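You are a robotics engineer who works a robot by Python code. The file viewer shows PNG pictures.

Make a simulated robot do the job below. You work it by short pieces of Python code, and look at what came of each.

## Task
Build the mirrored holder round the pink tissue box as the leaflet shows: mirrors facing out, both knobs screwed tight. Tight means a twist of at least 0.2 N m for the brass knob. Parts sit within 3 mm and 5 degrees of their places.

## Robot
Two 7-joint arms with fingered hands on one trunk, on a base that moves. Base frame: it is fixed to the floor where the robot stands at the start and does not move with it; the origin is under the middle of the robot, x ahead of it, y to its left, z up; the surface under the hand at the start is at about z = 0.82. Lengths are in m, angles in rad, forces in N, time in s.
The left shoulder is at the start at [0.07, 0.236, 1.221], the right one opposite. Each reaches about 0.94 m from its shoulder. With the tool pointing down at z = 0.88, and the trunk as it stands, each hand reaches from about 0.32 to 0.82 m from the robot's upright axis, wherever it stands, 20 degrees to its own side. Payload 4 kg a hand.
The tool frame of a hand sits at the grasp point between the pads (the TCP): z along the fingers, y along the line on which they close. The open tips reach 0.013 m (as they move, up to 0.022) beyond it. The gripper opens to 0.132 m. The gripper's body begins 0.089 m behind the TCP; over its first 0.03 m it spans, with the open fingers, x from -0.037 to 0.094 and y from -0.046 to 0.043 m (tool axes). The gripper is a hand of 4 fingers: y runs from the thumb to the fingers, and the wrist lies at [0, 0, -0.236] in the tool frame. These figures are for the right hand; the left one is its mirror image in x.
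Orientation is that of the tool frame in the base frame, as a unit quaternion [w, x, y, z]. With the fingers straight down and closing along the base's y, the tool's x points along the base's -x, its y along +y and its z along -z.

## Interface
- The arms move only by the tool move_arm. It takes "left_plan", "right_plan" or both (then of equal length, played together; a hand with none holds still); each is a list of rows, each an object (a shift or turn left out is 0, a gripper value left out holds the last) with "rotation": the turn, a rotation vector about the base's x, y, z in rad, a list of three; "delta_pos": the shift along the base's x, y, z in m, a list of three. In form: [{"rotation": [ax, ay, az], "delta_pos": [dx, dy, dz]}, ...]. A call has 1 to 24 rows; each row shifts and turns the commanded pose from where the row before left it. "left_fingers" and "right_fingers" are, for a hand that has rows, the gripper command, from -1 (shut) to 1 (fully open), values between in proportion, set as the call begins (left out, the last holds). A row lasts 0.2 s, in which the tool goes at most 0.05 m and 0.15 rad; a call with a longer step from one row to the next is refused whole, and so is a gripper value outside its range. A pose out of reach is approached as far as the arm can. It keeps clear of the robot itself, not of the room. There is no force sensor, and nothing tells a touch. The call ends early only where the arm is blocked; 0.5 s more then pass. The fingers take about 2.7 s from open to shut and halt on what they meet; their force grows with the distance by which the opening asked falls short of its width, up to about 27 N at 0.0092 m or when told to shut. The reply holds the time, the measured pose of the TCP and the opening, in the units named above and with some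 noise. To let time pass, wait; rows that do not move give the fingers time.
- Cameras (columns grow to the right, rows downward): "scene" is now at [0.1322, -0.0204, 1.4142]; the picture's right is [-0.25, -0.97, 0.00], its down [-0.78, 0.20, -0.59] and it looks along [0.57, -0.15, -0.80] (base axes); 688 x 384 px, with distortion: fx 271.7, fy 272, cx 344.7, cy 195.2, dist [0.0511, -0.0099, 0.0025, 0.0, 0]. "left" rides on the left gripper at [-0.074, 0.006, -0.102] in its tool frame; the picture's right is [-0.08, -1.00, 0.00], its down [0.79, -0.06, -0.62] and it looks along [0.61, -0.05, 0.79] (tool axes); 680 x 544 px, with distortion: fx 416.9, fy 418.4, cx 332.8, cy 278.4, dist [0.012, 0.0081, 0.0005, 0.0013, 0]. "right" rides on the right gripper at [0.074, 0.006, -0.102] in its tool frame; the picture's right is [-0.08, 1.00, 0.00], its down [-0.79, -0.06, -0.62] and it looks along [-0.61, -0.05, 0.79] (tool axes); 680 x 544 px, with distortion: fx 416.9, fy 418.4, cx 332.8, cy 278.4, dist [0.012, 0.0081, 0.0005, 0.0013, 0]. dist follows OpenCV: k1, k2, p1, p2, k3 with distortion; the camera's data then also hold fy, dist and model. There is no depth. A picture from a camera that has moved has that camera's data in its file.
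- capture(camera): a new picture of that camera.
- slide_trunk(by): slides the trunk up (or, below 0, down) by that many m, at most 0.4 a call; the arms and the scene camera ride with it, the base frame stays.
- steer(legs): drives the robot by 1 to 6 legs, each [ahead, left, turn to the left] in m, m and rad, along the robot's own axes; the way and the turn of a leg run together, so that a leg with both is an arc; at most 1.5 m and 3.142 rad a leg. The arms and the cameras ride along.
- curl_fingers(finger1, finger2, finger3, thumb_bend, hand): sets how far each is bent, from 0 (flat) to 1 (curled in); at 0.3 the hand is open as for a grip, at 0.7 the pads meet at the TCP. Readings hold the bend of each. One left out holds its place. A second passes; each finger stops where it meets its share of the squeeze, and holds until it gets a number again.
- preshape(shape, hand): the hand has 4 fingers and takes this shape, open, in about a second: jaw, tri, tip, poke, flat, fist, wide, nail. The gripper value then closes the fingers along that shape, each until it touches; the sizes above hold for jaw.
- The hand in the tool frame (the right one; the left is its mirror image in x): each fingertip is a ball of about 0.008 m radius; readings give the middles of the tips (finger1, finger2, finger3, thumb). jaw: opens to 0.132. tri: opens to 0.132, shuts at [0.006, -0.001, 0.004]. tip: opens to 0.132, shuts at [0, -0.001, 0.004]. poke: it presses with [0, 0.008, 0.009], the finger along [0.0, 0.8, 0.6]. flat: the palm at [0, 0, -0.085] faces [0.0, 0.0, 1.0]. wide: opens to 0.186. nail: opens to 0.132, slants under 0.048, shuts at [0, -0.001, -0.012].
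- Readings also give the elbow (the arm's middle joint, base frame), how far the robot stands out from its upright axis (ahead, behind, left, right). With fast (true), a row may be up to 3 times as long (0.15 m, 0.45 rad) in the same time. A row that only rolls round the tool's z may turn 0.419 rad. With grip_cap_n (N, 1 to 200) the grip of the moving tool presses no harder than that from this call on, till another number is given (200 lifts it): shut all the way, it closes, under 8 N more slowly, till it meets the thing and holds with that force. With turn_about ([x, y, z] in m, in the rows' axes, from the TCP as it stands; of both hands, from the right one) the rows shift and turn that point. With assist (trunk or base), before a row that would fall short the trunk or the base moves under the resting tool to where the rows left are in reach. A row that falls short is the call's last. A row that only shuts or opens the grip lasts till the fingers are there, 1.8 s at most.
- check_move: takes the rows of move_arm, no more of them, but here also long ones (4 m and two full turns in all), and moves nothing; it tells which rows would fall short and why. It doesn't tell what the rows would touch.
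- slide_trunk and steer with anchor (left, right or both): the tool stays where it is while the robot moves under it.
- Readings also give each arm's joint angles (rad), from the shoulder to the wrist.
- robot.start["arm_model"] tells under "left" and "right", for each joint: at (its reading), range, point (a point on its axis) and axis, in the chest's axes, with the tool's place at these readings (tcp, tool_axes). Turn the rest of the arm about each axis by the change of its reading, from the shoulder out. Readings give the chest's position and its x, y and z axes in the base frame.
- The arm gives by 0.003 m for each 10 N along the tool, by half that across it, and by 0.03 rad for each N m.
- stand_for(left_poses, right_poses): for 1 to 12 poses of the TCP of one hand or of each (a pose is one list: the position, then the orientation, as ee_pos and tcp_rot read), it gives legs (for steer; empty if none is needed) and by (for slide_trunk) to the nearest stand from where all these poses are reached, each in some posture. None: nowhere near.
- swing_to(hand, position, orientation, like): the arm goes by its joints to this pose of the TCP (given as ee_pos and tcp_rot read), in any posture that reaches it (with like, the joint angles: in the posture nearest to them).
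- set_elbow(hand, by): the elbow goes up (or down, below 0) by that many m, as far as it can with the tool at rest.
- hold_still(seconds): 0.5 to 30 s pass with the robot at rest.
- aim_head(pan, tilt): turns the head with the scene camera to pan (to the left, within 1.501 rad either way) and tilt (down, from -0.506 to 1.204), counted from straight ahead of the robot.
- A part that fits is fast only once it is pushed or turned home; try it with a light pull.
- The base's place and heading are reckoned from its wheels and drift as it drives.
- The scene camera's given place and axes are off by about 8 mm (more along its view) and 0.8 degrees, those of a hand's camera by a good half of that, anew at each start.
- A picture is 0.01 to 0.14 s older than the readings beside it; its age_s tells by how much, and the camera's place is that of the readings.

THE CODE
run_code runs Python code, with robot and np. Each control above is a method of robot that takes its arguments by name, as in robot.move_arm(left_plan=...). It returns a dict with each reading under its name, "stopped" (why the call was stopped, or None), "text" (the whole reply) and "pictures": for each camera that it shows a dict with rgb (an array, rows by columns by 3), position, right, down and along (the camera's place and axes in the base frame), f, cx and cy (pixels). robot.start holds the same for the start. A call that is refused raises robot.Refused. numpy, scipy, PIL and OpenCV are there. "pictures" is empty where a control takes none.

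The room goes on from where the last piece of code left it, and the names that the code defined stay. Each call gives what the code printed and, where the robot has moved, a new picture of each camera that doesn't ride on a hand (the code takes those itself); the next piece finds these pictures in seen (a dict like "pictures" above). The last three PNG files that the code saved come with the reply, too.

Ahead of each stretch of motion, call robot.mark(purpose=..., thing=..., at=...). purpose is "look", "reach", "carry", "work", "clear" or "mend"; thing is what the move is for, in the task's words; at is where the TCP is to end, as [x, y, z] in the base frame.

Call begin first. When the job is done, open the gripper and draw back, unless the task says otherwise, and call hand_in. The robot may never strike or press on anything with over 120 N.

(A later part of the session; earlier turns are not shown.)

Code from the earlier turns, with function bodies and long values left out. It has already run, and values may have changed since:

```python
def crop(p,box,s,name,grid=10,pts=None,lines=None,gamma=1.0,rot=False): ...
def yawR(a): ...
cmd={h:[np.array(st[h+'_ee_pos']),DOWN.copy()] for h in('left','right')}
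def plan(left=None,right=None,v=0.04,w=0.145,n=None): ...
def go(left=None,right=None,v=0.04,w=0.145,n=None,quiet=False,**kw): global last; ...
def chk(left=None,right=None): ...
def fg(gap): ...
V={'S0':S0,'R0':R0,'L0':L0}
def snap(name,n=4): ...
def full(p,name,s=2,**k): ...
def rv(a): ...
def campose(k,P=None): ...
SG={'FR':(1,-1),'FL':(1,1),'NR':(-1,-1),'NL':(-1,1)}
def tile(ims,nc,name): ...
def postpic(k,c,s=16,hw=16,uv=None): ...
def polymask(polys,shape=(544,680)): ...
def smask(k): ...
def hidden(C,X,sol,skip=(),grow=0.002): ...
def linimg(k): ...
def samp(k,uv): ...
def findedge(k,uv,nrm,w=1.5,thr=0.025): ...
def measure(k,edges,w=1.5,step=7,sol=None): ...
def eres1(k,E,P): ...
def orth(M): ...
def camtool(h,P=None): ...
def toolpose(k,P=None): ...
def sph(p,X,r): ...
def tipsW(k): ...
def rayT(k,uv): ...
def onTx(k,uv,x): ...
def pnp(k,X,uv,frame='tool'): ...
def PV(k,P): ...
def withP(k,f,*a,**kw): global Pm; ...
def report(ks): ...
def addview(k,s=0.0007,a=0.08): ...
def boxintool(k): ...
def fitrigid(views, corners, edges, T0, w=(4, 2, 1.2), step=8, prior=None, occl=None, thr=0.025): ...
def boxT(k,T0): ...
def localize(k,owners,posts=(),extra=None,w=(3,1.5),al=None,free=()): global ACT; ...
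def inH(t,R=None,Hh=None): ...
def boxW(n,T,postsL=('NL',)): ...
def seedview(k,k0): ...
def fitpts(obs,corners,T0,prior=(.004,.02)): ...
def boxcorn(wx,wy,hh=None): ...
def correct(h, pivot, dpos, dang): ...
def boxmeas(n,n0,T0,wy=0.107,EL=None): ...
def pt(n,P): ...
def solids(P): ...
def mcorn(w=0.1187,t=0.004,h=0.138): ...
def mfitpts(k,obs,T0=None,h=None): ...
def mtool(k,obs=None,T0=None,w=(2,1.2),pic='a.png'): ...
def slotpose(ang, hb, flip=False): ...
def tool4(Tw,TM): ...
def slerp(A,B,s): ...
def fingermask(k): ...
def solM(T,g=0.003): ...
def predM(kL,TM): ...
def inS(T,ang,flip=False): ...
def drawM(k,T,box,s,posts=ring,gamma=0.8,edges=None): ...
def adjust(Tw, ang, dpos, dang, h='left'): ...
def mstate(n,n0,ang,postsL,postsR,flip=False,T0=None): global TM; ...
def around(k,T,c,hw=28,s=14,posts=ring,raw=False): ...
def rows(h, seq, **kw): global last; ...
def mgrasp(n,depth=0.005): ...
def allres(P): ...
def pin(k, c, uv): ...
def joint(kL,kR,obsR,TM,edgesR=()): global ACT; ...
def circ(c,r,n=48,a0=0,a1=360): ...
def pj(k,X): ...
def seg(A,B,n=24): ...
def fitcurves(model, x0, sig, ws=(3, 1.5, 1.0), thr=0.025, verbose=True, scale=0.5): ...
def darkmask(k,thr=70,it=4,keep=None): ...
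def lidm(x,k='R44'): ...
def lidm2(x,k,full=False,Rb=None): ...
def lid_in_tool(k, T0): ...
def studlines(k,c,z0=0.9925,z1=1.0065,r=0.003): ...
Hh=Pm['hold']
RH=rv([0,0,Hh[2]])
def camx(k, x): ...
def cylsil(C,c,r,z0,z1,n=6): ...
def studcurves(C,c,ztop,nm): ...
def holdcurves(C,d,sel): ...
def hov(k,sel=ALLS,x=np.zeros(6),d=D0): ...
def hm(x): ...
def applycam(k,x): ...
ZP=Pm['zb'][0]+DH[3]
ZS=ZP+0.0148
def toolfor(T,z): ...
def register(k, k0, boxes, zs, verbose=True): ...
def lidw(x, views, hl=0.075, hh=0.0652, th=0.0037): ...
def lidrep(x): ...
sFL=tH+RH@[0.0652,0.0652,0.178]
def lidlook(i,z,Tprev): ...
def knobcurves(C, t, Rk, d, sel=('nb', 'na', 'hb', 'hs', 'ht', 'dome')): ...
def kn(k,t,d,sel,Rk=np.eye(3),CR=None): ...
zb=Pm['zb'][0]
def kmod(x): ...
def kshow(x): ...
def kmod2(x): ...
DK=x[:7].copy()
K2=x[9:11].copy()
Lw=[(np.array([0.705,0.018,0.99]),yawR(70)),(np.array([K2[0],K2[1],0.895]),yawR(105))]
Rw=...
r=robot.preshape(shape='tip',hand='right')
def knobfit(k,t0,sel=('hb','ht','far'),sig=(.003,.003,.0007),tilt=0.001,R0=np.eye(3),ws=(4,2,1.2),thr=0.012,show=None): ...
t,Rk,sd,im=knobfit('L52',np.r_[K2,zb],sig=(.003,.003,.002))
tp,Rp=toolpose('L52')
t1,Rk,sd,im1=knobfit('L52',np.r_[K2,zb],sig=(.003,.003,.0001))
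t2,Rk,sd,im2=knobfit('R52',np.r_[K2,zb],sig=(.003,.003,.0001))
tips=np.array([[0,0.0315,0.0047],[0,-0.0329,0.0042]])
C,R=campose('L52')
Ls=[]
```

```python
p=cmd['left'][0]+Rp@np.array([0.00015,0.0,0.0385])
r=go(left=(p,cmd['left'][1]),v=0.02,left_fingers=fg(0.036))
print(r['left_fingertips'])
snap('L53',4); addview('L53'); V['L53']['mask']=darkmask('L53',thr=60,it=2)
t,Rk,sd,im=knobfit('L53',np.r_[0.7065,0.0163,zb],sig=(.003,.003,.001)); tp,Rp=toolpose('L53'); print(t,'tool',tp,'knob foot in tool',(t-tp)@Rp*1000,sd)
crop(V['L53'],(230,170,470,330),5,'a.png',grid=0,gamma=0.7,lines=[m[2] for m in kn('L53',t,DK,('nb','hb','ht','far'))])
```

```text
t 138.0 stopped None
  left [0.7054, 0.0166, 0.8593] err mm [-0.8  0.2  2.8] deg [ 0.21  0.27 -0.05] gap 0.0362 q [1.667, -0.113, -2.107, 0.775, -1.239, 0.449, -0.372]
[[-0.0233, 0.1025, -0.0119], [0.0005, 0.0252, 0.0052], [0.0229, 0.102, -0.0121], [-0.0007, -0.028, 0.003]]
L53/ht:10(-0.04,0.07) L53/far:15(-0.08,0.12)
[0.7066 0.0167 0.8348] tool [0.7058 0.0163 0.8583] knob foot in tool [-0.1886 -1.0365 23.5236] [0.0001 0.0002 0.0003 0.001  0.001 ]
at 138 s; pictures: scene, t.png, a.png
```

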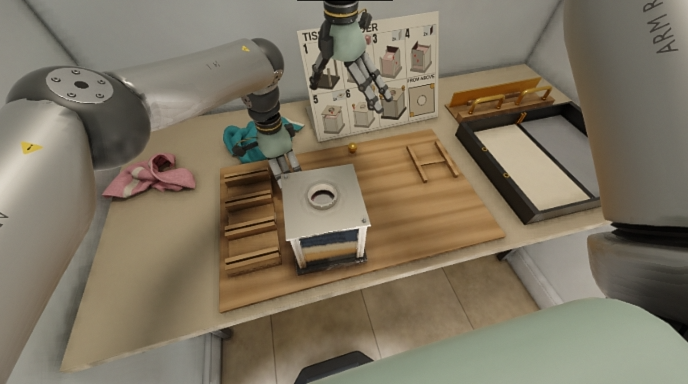

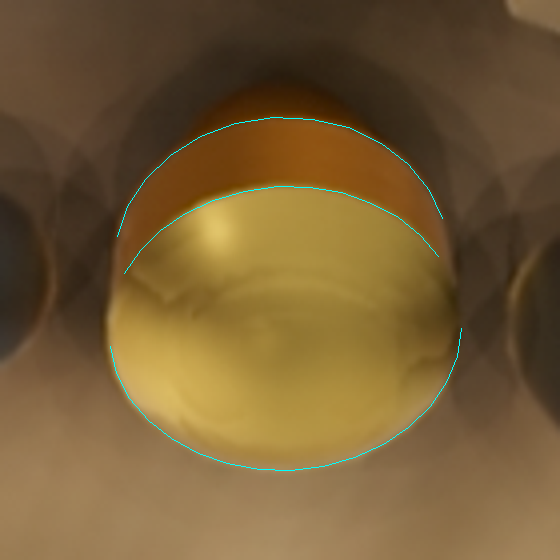

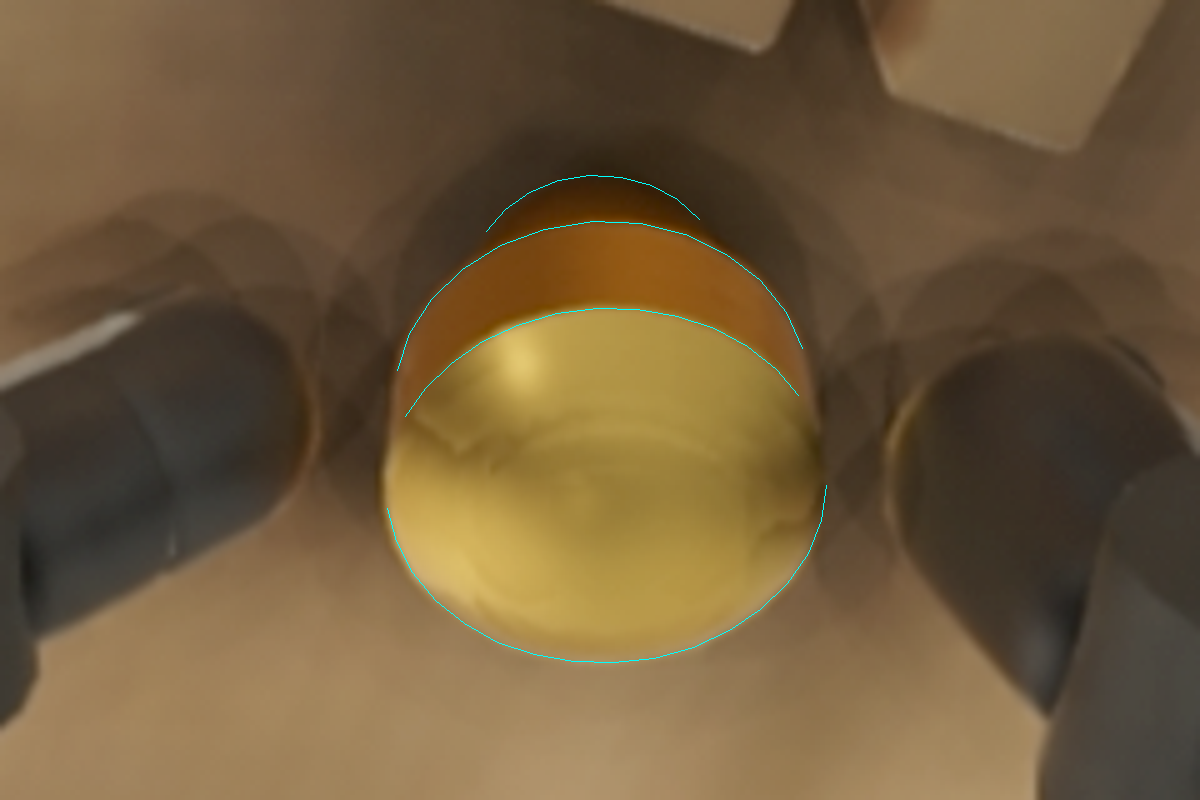

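```python
r=go(left=(cmd['left'][0]+Rp@np.array([-0.0002,-0.0003,0.0013]),cmd['left'][1]),n=7,left_fingers=-1,grip_cap_n=15)
print(r['left_fingertips'],r['left_bend'])
snap('L54',4); addview('L54')
t,Rk,sd,im=knobfit('L54',np.r_[0.7065,0.0163,zb],sig=(.003,.003,.001)); tp,Rp=toolpose('L54'); print(t,'tool',tp,'knob foot in tool',(t-tp)@Rp*1000,sd)
crop(V['L54'],(230,170,470,330),5,'a.png',grid=0,gamma=0.7,lines=[m[2] for m in kn('L54',t,DK,('nb','hb','ht','far'))])
snap('R54',4); addview('R54'); crop(V['R54'],(150,190,290,310),7,'b.png',grid=0,gamma=0.7)
```

```text
t 140.5 stopped None
  left [0.7071, 0.0171, 0.8563] err mm [0.7 0.5 1.1] deg [0.21 0.27 0.11] gap 0.0234 q [1.663, -0.115, -2.108, 0.77, -1.237, 0.45, -0.374]
[[-0.0232, 0.0802, 0.0029], [0.0001, 0.018, 0.0046], [0.0229, 0.0869, 0.0], [0.0008, -0.0208, 0.0027]] [0.24, 0.64, 0.16, 0.62]
L54/hb:12(0.05,0.09) L54/ht:12(-0.15,0.10) L54/far:14(-0.12,0.11)
[0.7086 0.0166 0.8343] tool [0.7077 0.0165 0.8564] knob foot in tool [ 0.2849 -0.9128 22.0861] [0.0001 0.0002 0.0003 0.001  0.001 ]
at 140 s; pictures: scene, t.png, a.png, b.png
```

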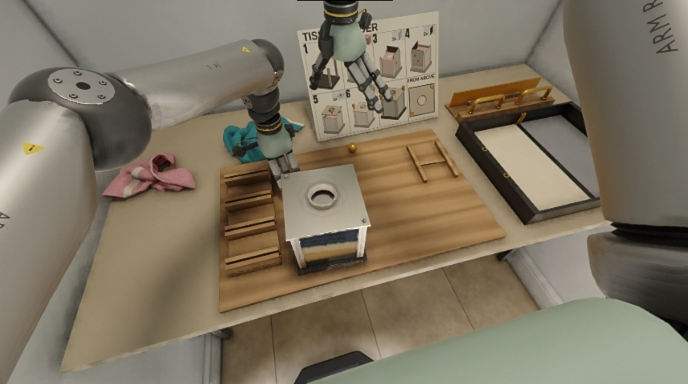

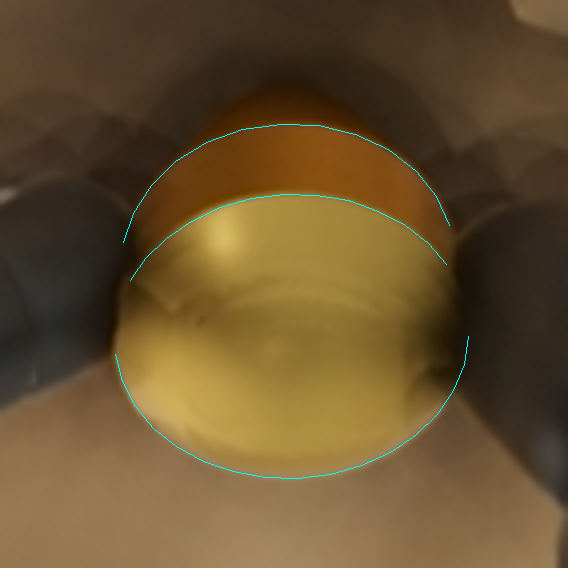

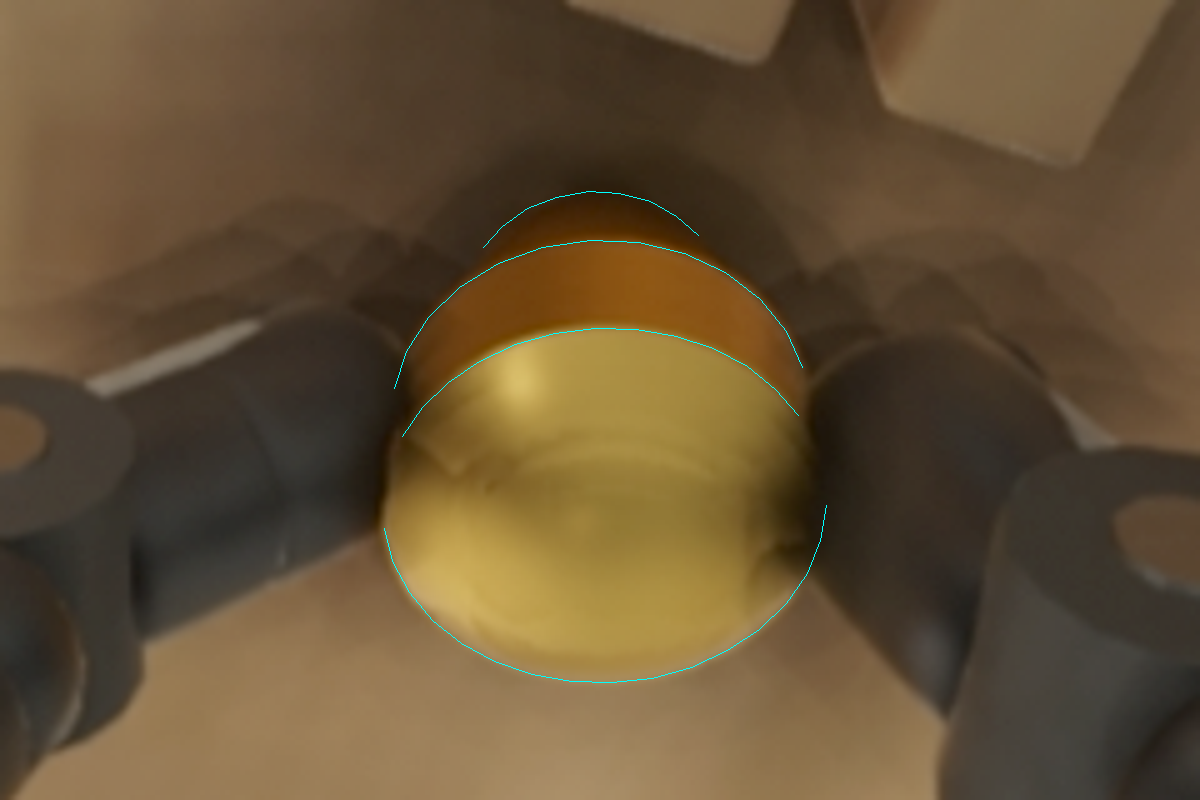

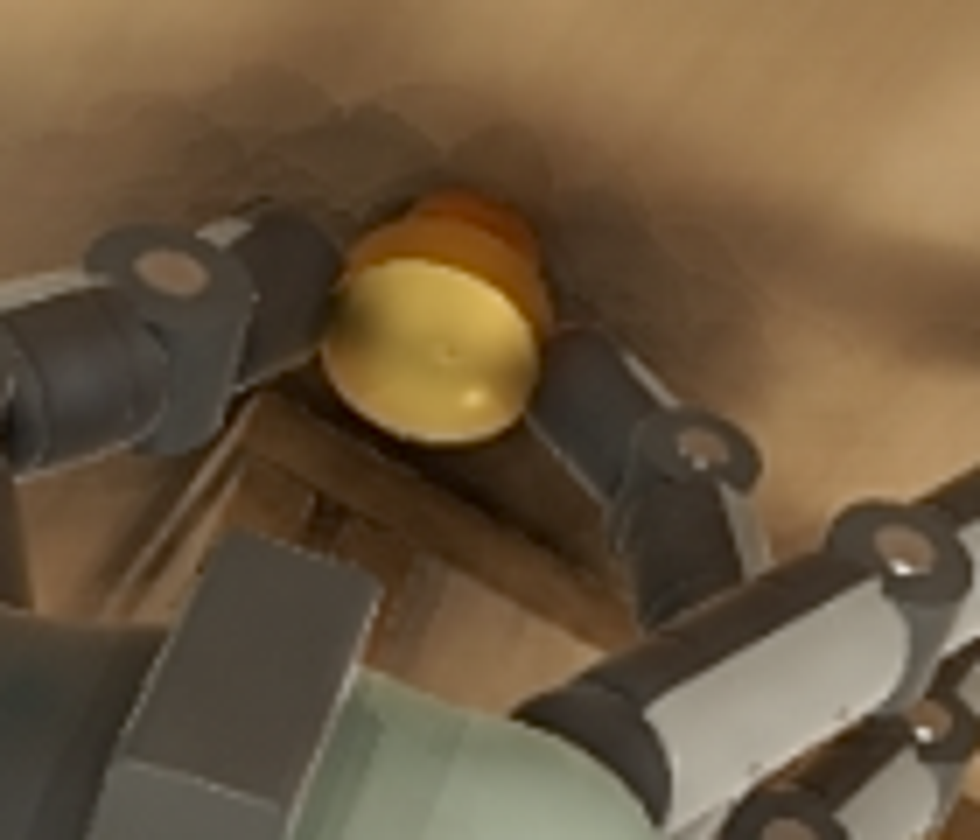

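```python
KL=(t-tp)@Rp; KL[2]=0.0224
robot.mark(purpose='carry',thing='brass knob',at=[sFL[0],sFL[1],1.026])
p0=cmd['left'][0]; RK=yawR(245)
pk=np.r_[sFL[:2],ZS+0.008]-RK@KL-[0,0,0.0015]
W=[(p0+[0,0,0.02],yawR(107)),(np.array([0.695,0.02,0.97]),yawR(150)),(np.array([0.65,0.02,1.055]),yawR(190)),(np.array([0.575,0.006,1.06]),yawR(230)),(pk+[0,0,0.008],yawR(243)),(pk,RK)]
chk(left=W); T_,rw=plan(left=W,v=0.04,w=0.147); print(len(rw['left']),pk)
print([ (round(np.linalg.norm(q['delta_pos'])*1000),round(np.linalg.norm(q['rotation']),2)) for q in rw['left']])
```

```text
every row is in reach
left fingertips at the last pose, as now bent (base frame): [[0.617, -0.053, 1.035], [0.57, -0.006, 1.033], [0.643, -0.014, 1.038], [0.535, 0.011, 1.035]]
24 [0.5553 0.0015 1.0363]
[(14, np.float64(0.02)), (11, np.float64(0.05)), (9, np.float64(0.07)), (10, np.float64(0.08)), (12, np.float64(0.09)), (13, np.float64(0.11)), (15, np.float64(0.11)), (16, np.float64(0.12)), (17, np.float64(0.13)), (19, np.float64(0.14)), (19, np.float64(0.14)), (19, np.float64(0.14)), (19, np.float64(0.14)), (19, np.float64(0.14)), (15, np.float64(0.14)), (14, np.float64(0.13)), (13, np.float64(0.12)), (13, np.float64(0.11)), (12, np.float64(0.11)), (10, np.float64(0.09)), (9, np.float64(0.08)), (8, np.float64(0.07)), (6, np.float64(0.06)), (9, np.float64(0.04))]
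at 140 s; pictures: scene
```

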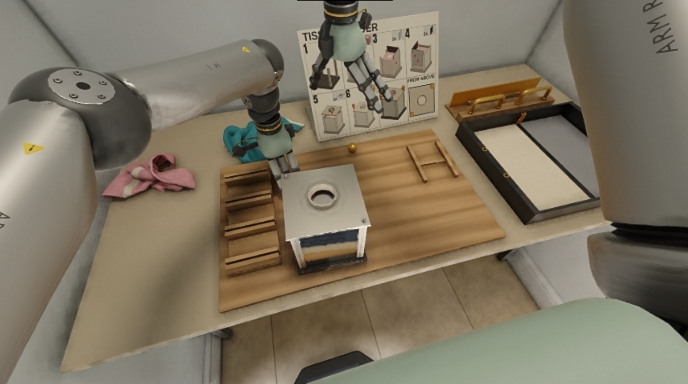

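```python
r=go(left=W[0],v=0.012)
print(r['left_fingertips'],r['left_bend'])
def knob_in_tool(k,K0,tilt=0.03,sel=('nb','hb','ht','far')):
    tp,Rp=toolpose(k); t,Rk,sd,im=knobfit(k,tp+Rp@K0,sel=sel,sig=(.002,.002,.0007),tilt=tilt,ws=(3,2,1.2))
    K=(t-tp)@Rp; print(k,'foot in tool',np.round(K*1000,2),'head mid',np.round((t+Rk@[0,0,0.0193]-tp)@Rp*1000,2),'axis in tool deg',np.round(np.degrees(Rk[:,2]@Rp)[:2],1),'sd',np.round(sd*1000,2),'world',np.round(t,4))
    return K,Rk,im
snap('L55',3); addview('L55'); K,Rk,im=knob_in_tool('L55',KL); ims=[im]
if r['left_finger_gap']>0.02 and np.linalg.norm(K-KL)<0.002:
    r=go(left=W[1:],v=0.04,w=0.147); print(r['left_fingertips'],r['left_bend'])
    for k in('L56','R56','S56'): snap(k,6); addview(k)
    K,Rk,im=knob_in_tool('L56',KL); ims.append(im)
    full(V['L56'],'b.png',2); crop(V['R56'],(280,380,480,544),6,'c.png',grid=0)
tile(ims,2,'a.png')
```

```text
t 141.3 stopped None
  left [0.7048, 0.018, 0.8779] err mm [-1.6  1.4  2.7] deg [-0.44  0.18 -0.01] gap 0.0234 q [1.696, -0.089, -2.07, 0.812, -1.265, 0.44, -0.337]
[[-0.0232, 0.0802, 0.0029], [0.0001, 0.018, 0.0046], [0.0229, 0.0869, 0.0], [0.0008, -0.0208, 0.0027]] [0.24, 0.64, 0.16, 0.62]
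L55/nb:9(-0.04,0.07) L55/hb:11(-0.06,0.11) L55/ht:11(-0.01,0.03) L55/far:13(0.02,0.11)
L55 foot in tool [ 0.68 -1.15 22.45] head mid [ 0.44 -0.87  3.15] axis in tool deg [-0.7  0.8] sd [0.13 0.15 0.24 3.58 5.34] world [0.7071 0.017  0.8545]
t 146.4 stopped None
  left [0.5533, 0.0021, 1.0384] err mm [-2.   0.6  2.1] deg [ 0.16 -0.04 -0.16] gap 0.0236 q [2.154, 0.152, -1.932, 1.672, -1.25, 0.539, 2.635]
[[-0.0232, 0.0802, 0.0029], [0.0001, 0.018, 0.0046], [0.0229, 0.0869, 0.0], [0.0008, -0.0208, 0.0027]] [0.24, 0.64, 0.16, 0.63]
L56/nb:9(0.17,0.13) L56/hb:11(-0.15,0.04) L56/ht:11(0.06,0.12) L56/far:13(0.04,0.16)
L56 foot in tool [ 0.99 -1.21 22.77] head mid [ 0.78 -0.84  3.47] axis in tool deg [-0.6  1.1] sd [0.13 0.18 0.27 3.94 5.81] world [0.5537 0.0033 1.0154]
at 146 s; pictures: scene, b.png, c.png, a.png
```

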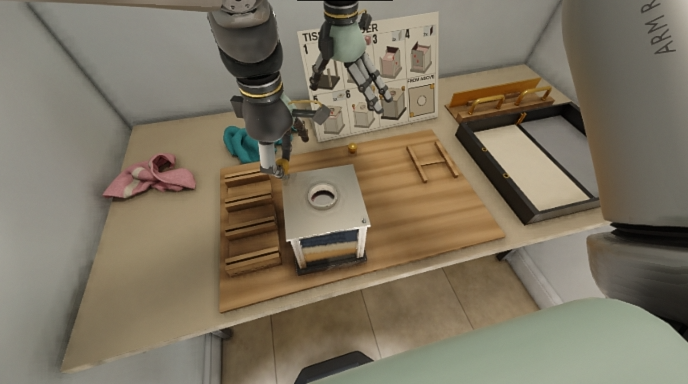

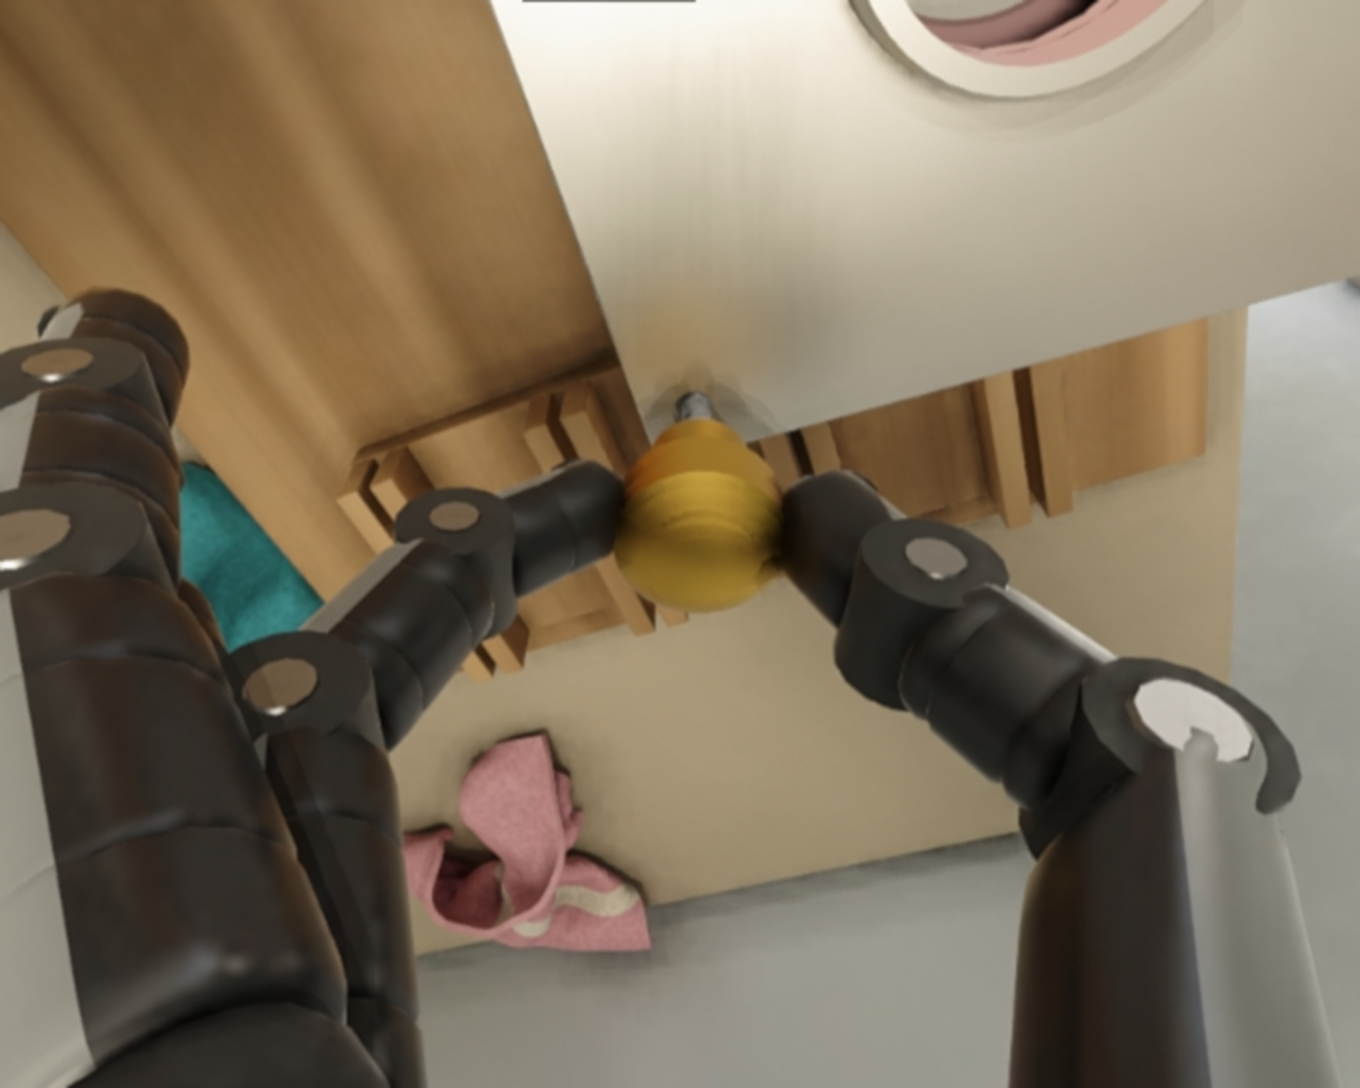

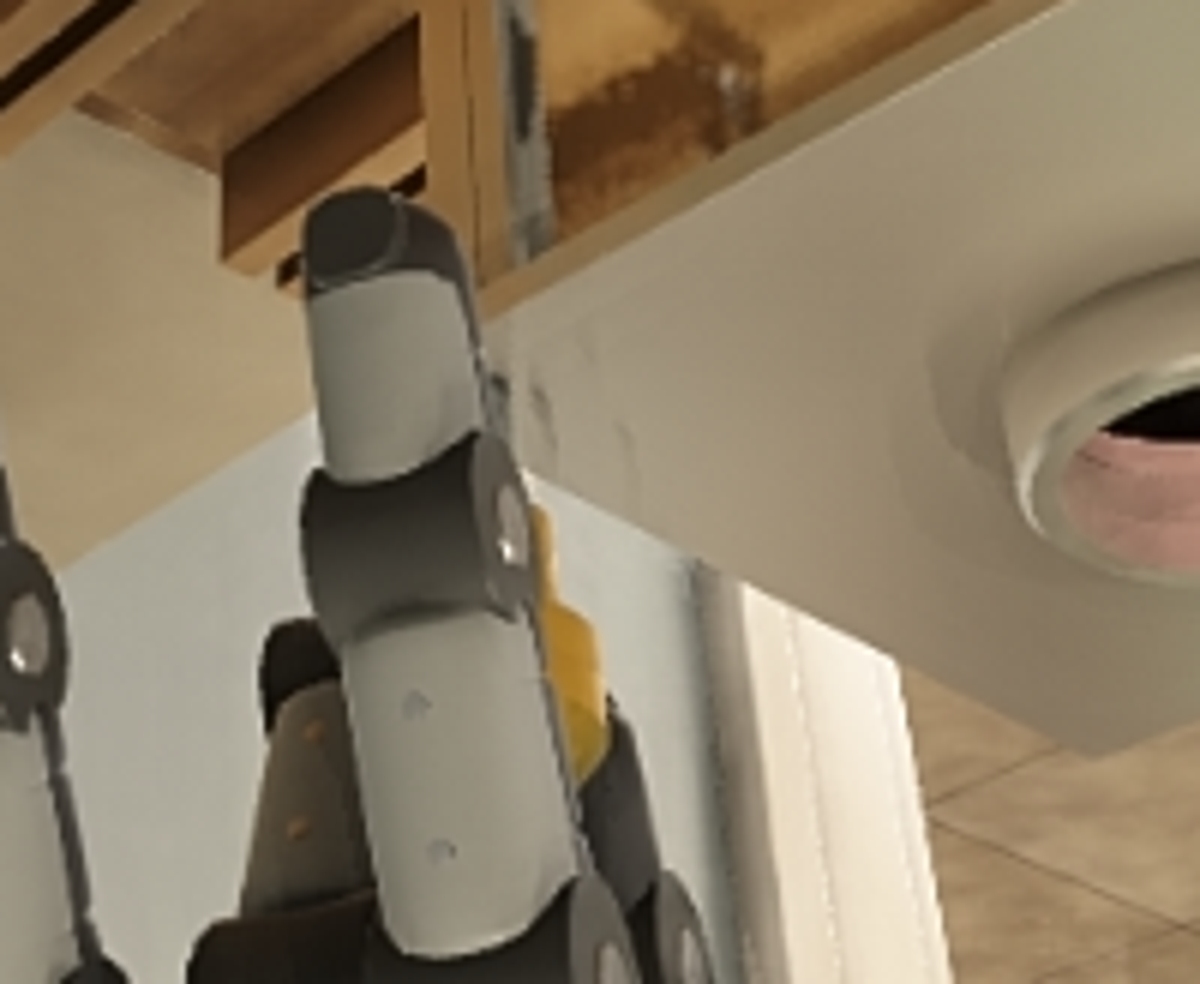

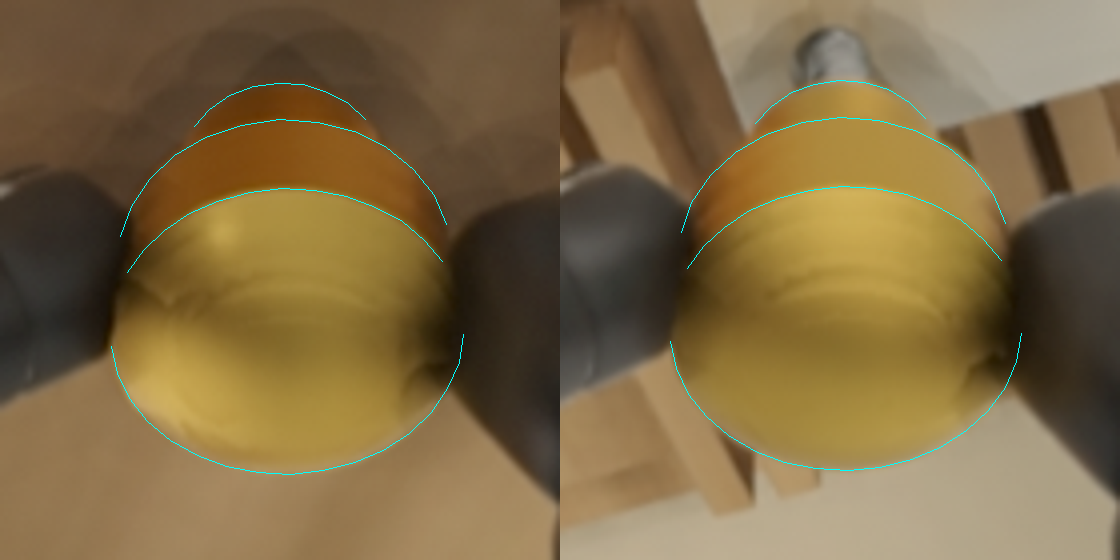

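```python
ZLT=ZP+0.0042
def lidcam(k,sel,x0=None,ws=(5,3,1.5,1.0),arc=(0,360),sig=None):
    # lid pose (world of view k) from its edges and collar
    hl=0.075
    E={'F':([hl,-hl,0],[hl,hl,0]),'L':([hl,hl,0],[-hl,hl,0]),'N':([-hl,-hl,0],[-hl,hl,0]),'R':([-hl,-hl,0],[hl,-hl,0])}
    def f(x):
        R=rv(x[3:6])@RH; o=[]
        for s in sel:
            X=seg(*E[s],60) if s in E else circ((0,0,0.0129),0.0234,48,*arc)
            o.append((s,k,pj(k,x[:3]+X@R.T)))
        return o
    x,sd=fitcurves(f,np.r_[Hh[0],Hh[1]-0.0004,ZLT,0,0,0] if x0 is None else x0,sig or [.002,.002,.001,.002,.002,.005],ws=ws); return x,sd,[m[2] for m in f(x)]
V['L56']['mask']=np.zeros((544,680),bool); V['L56']['mask'][205:,318:378]=True; V['L56']['mask'][222:]=True
xl,sd,ls=lidcam('L56',['F','L','c']); print(np.round(xl,4),np.round(sd*1000,2))
Rl_=rv(xl[3:])@RH; hc=xl[:3]+Rl_@[0.0652,0.0652,0]; print('hole',hc)
C,R=campose('L56'); (a,b),ang=cylsil(C,hc,0.0029,hc[2],hc[2]+0.008)
ls2=[pj('L56',circ(hc,0.0037,24)),pj('L56',a),pj('L56',b)]
full(V['L56'],'a.png',2,lines=ls+ls2)
tile([crop(V['L56'],(325,183,372,225),14,'t.png',grid=5),crop(V['L56'],(325,183,372,225),14,'t.png',grid=0,lines=ls+ls2)],2,'b.png')
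```

```text
L56/F:21(0.04,0.17) L56/L:39(-0.15,0.17) L56/c:12(0.07,0.17)
[ 0.4844 -0.0587  0.9973  0.0016 -0.0005  0.0032] [0.06 0.07 0.22 1.65 1.86 2.19]
hole [0.5536 0.0022 0.9974]
at 146 s; pictures: a.png, t.png, b.png
```

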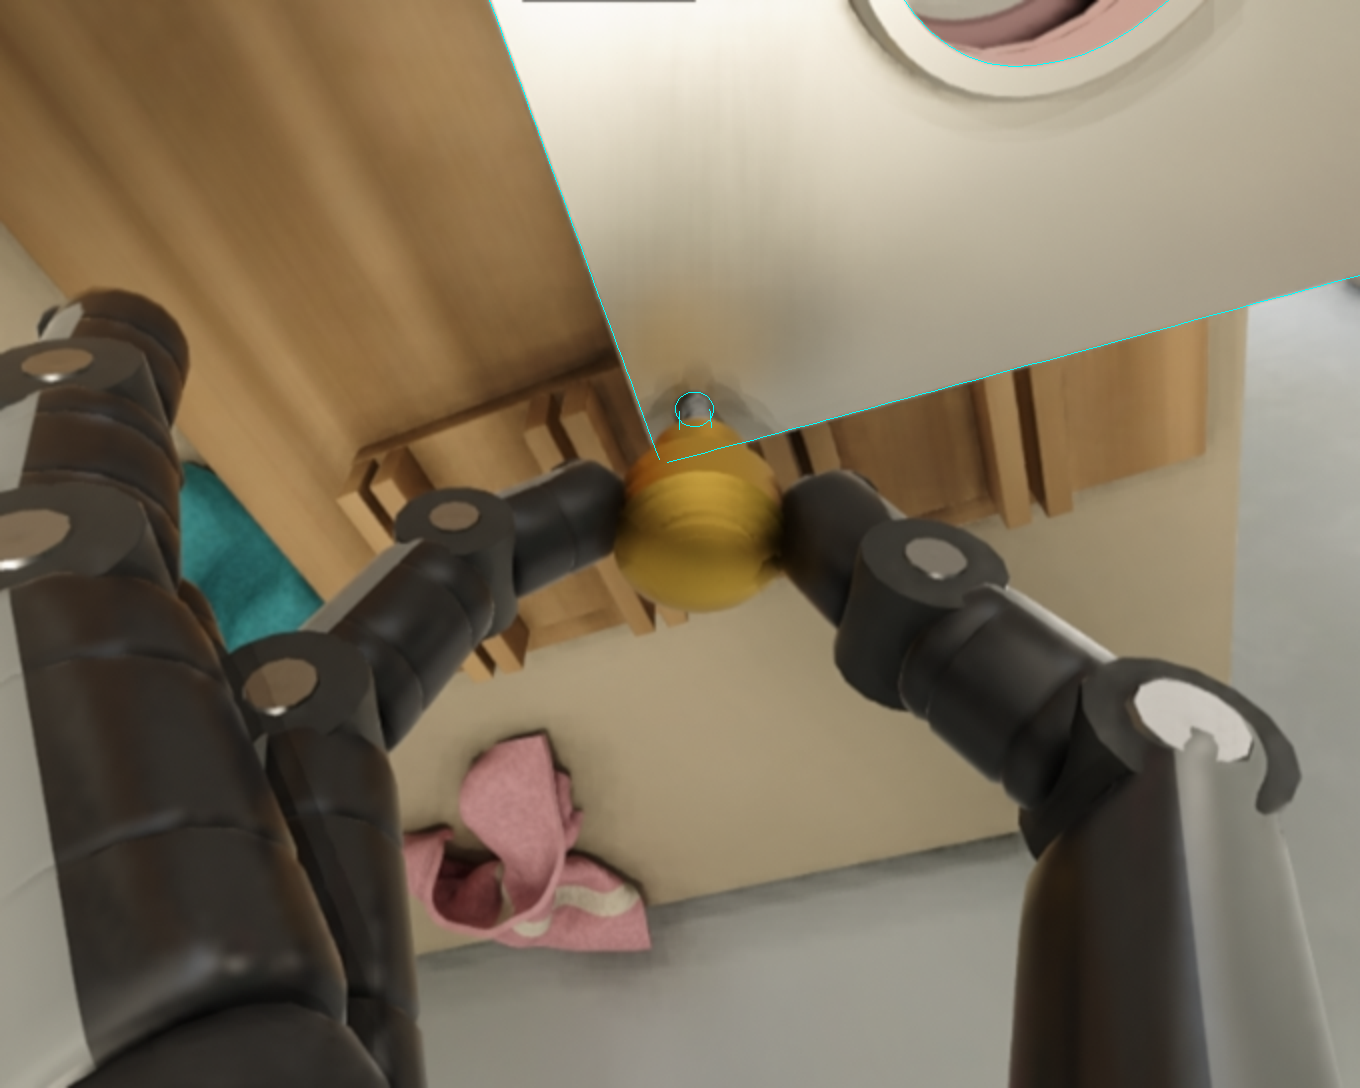

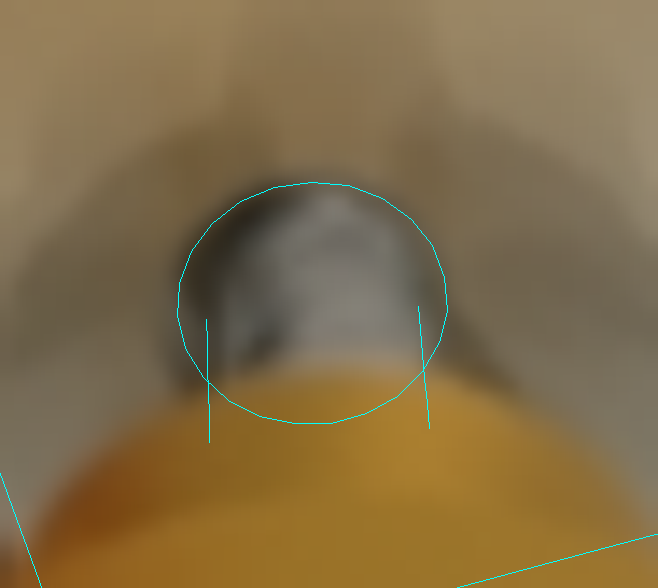

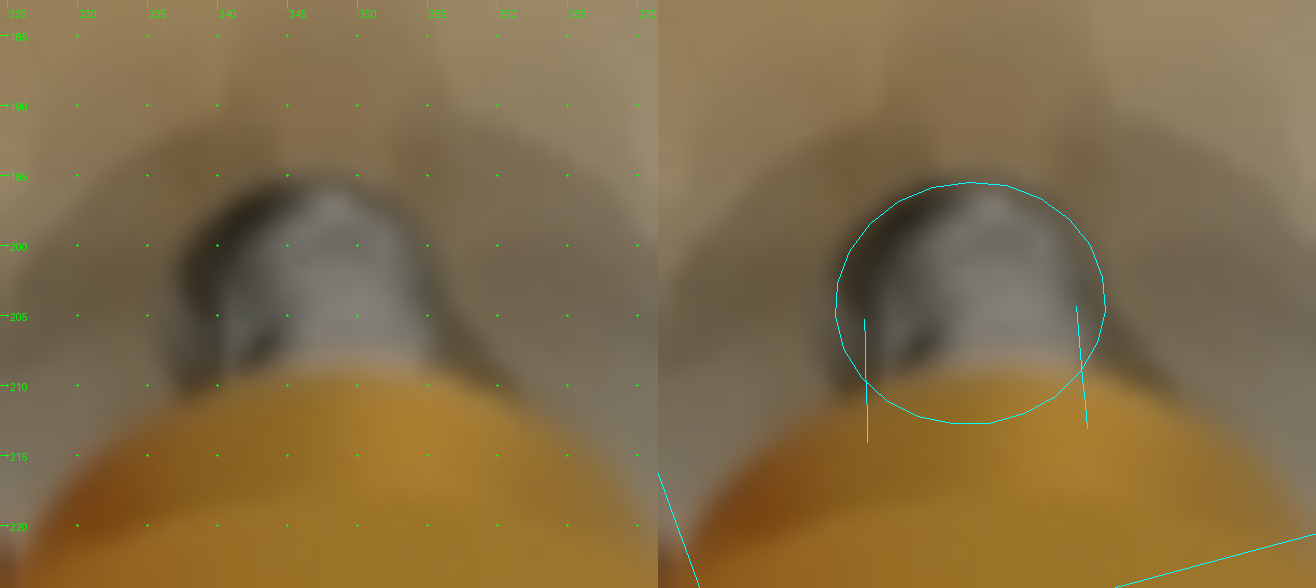

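```python
p0,R0_=cmd['left']; d=np.array([-0.0005,-0.0011,0])
r=rows('left',[(p0+d*0.7-[0,0,0.002],R0_),(p0+d-[0,0,0.0045],R0_),(p0+d-[0,0,0.0062],R0_)])
def klook(i,K0,h='left',sel=('F','L','c'),arc=(0,360),corner='FL',show=True):
    k=h[0].upper()+str(i); snap(k,5); addview(k)
    K,Rk,im=knob_in_tool(k,K0); tp,Rp=toolpose(k); foot=tp+Rp@K
    m=darkmask(k,thr=75,it=4); u,v=pj(k,foot+[0,0,0.017])[0]; yy,xx=np.mgrid[:544,:680]; V[k]['mask']=m|(np.hypot(xx-u,yy-v)<62)
    xl,sd,ls=lidcam(k,sel,arc=arc); hc=xl[:3]+rv(xl[3:])@RH@(np.array([*SG[corner],0])*0.0652); del V[k]['mask']
    print('lid',np.round(xl,4),'sd',np.round(sd*1000,2)); print('foot - hole (world mm)',np.round((foot-hc)*1000,2),' hole in tool',np.round((hc-tp)@Rp*1000,2),'knob axis world deg',np.round(np.degrees(Rk[:2,2]),1))
    if show: full(V[k],'a.png',2,lines=ls+[pj(k,circ(hc,0.0037,24))]); im.save('b.png')
    return K,foot-hc,(hc-tp)@Rp
K57,dK,hT=klook(57,K)
```

```text
t 147.1 stopped None
  left [0.553, 0.001, 1.032] err mm [-1.8  0.6  1.9] deg [ 0.06 -0.1  -0.16] gap 0.0236 q [2.143, 0.15, -1.934, 1.677, -1.244, 0.527, 2.641]
L57/nb:9(0.13,0.14) L57/hb:12(-0.15,0.11) L57/ht:11(0.06,0.14) L57/far:12(-0.03,0.23)
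L57 foot in tool [ 1.04 -1.24 22.83] head mid [ 0.83 -0.86  3.54] axis in tool deg [-0.6  1.1] sd [0.13 0.17 0.26 3.84 5.94] world [0.5524 0.0025 1.0087]
L57/F:22(0.09,0.15) L57/L:36(-0.12,0.27) L57/c:13(0.05,0.10)
lid [ 0.4842 -0.0588  0.9965  0.0015 -0.0004  0.0036] sd [0.05 0.07 0.21 1.62 1.83 2.34]
foot - hole (world mm) [-0.98  0.27 12.14]  hole in tool [ 1.16 -0.26 34.97] knob axis world deg [ 0.6 -1.2]
at 147 s; pictures: scene, t.png, a.png, b.png
```

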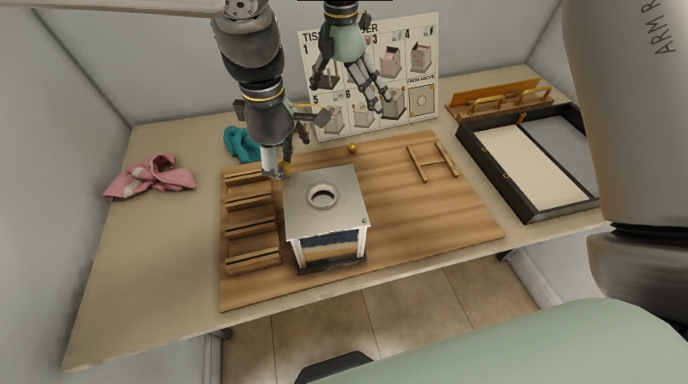

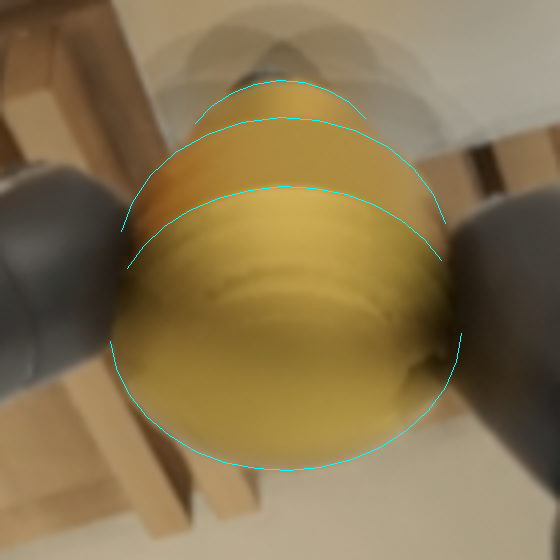

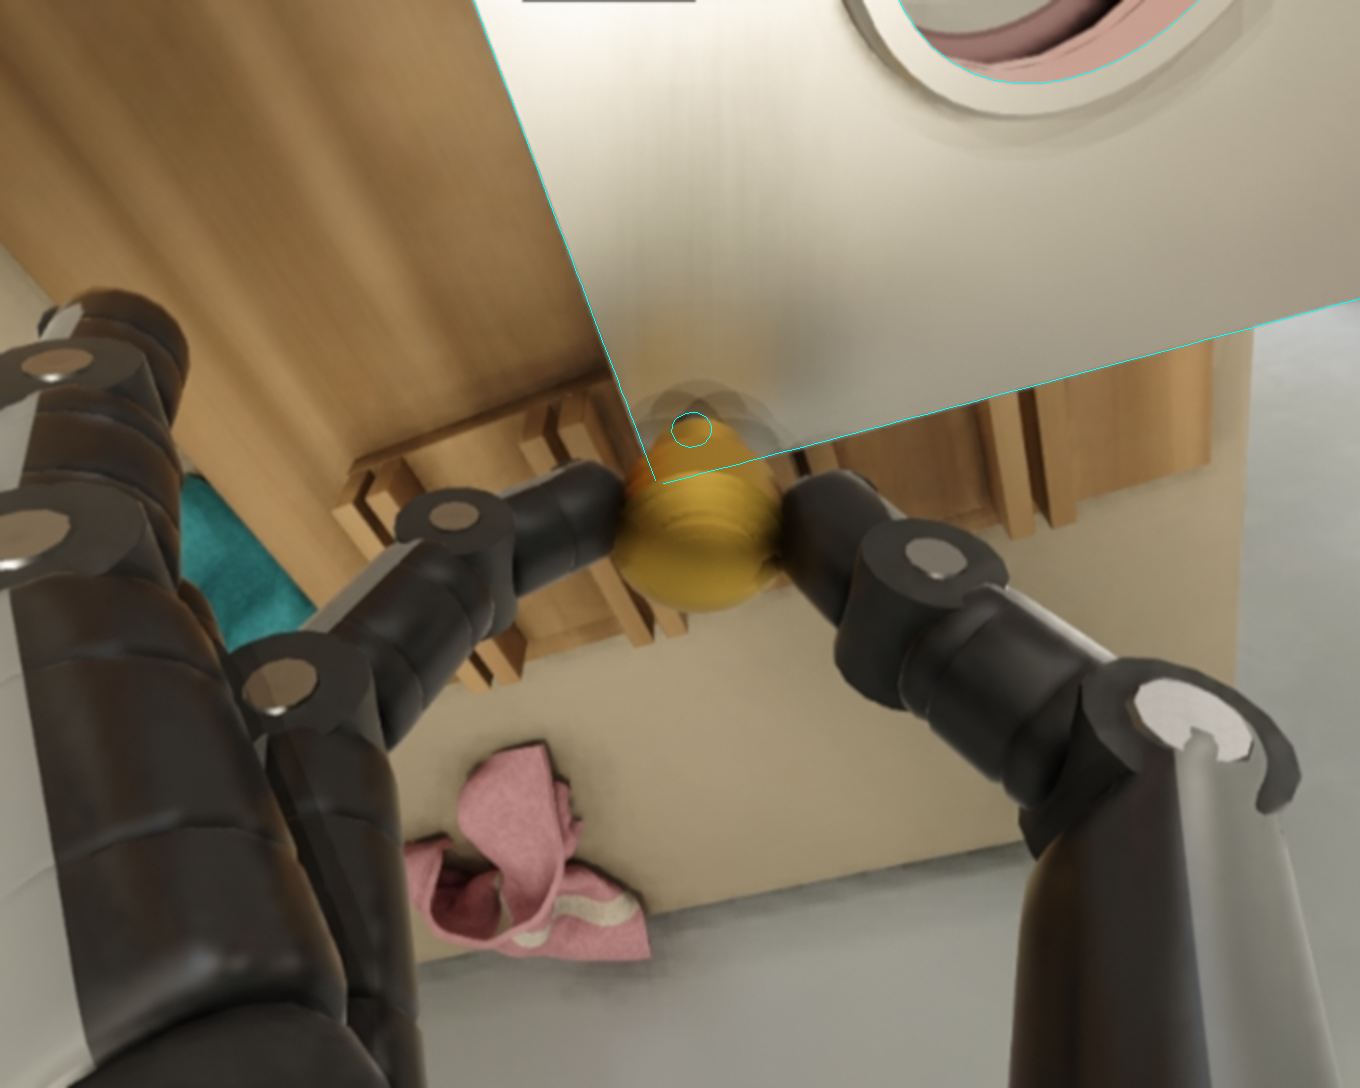

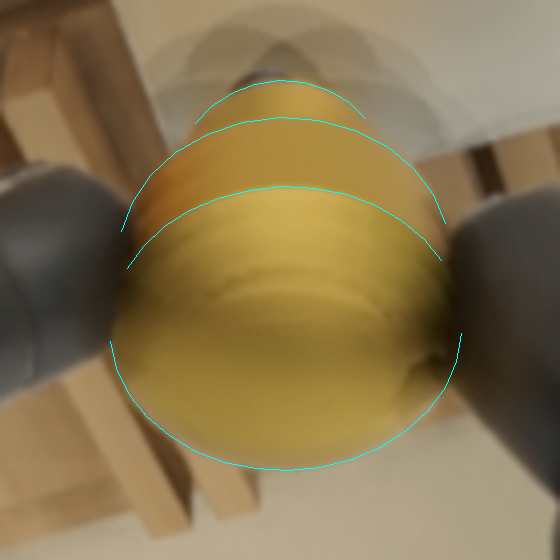

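```python
p0,R0_=cmd['left']; d=np.array([0.0007,-0.00015,0])
r=rows('left',[(p0+d-[0,0,0.0005],R0_),(p0+d-[0,0,0.002],R0_),(p0+d-[0,0,0.004],R0_)])
K58,dK,hT=klook(58,K57)
print(r['chest position'],V['L57']['rd']['chest position'])
```

```text
t 148.0 stopped None
  left [0.5532, 0.001, 1.0275] err mm [-2.3  0.8  1.4] deg [ 0.1   0.06 -0.32] gap 0.0236 q [2.135, 0.147, -1.936, 1.674, -1.239, 0.52, 2.641]
L58/nb:8(-0.03,0.04) L58/hb:9(-0.08,0.10) L58/ht:11(-0.00,0.05) L58/far:13(-0.04,0.11)
L58 foot in tool [ 0.82 -1.15 22.48] head mid [ 0.64 -0.82  3.19] axis in tool deg [-0.5  1. ] sd [0.12 0.17 0.26 4.01 5.59] world [0.5524 0.0021 1.0052]
L58/F:21(0.08,0.17) L58/L:33(-0.18,0.23) L58/c:14(0.10,0.14)
lid [ 0.4834 -0.0582  0.9972  0.0023 -0.0002  0.0015] sd [0.05 0.08 0.2  1.58 1.84 2.42]
foot - hole (world mm) [-0.27 -0.55  7.91]  hole in tool [ 1.41 -1.13 30.4 ] knob axis world deg [ 0.6 -1.1]
[0.0554, 0.0005, 1.2207] [0.0555, 0.0006, 1.2207]
at 148 s; pictures: scene, t.png, a.png, b.png
```

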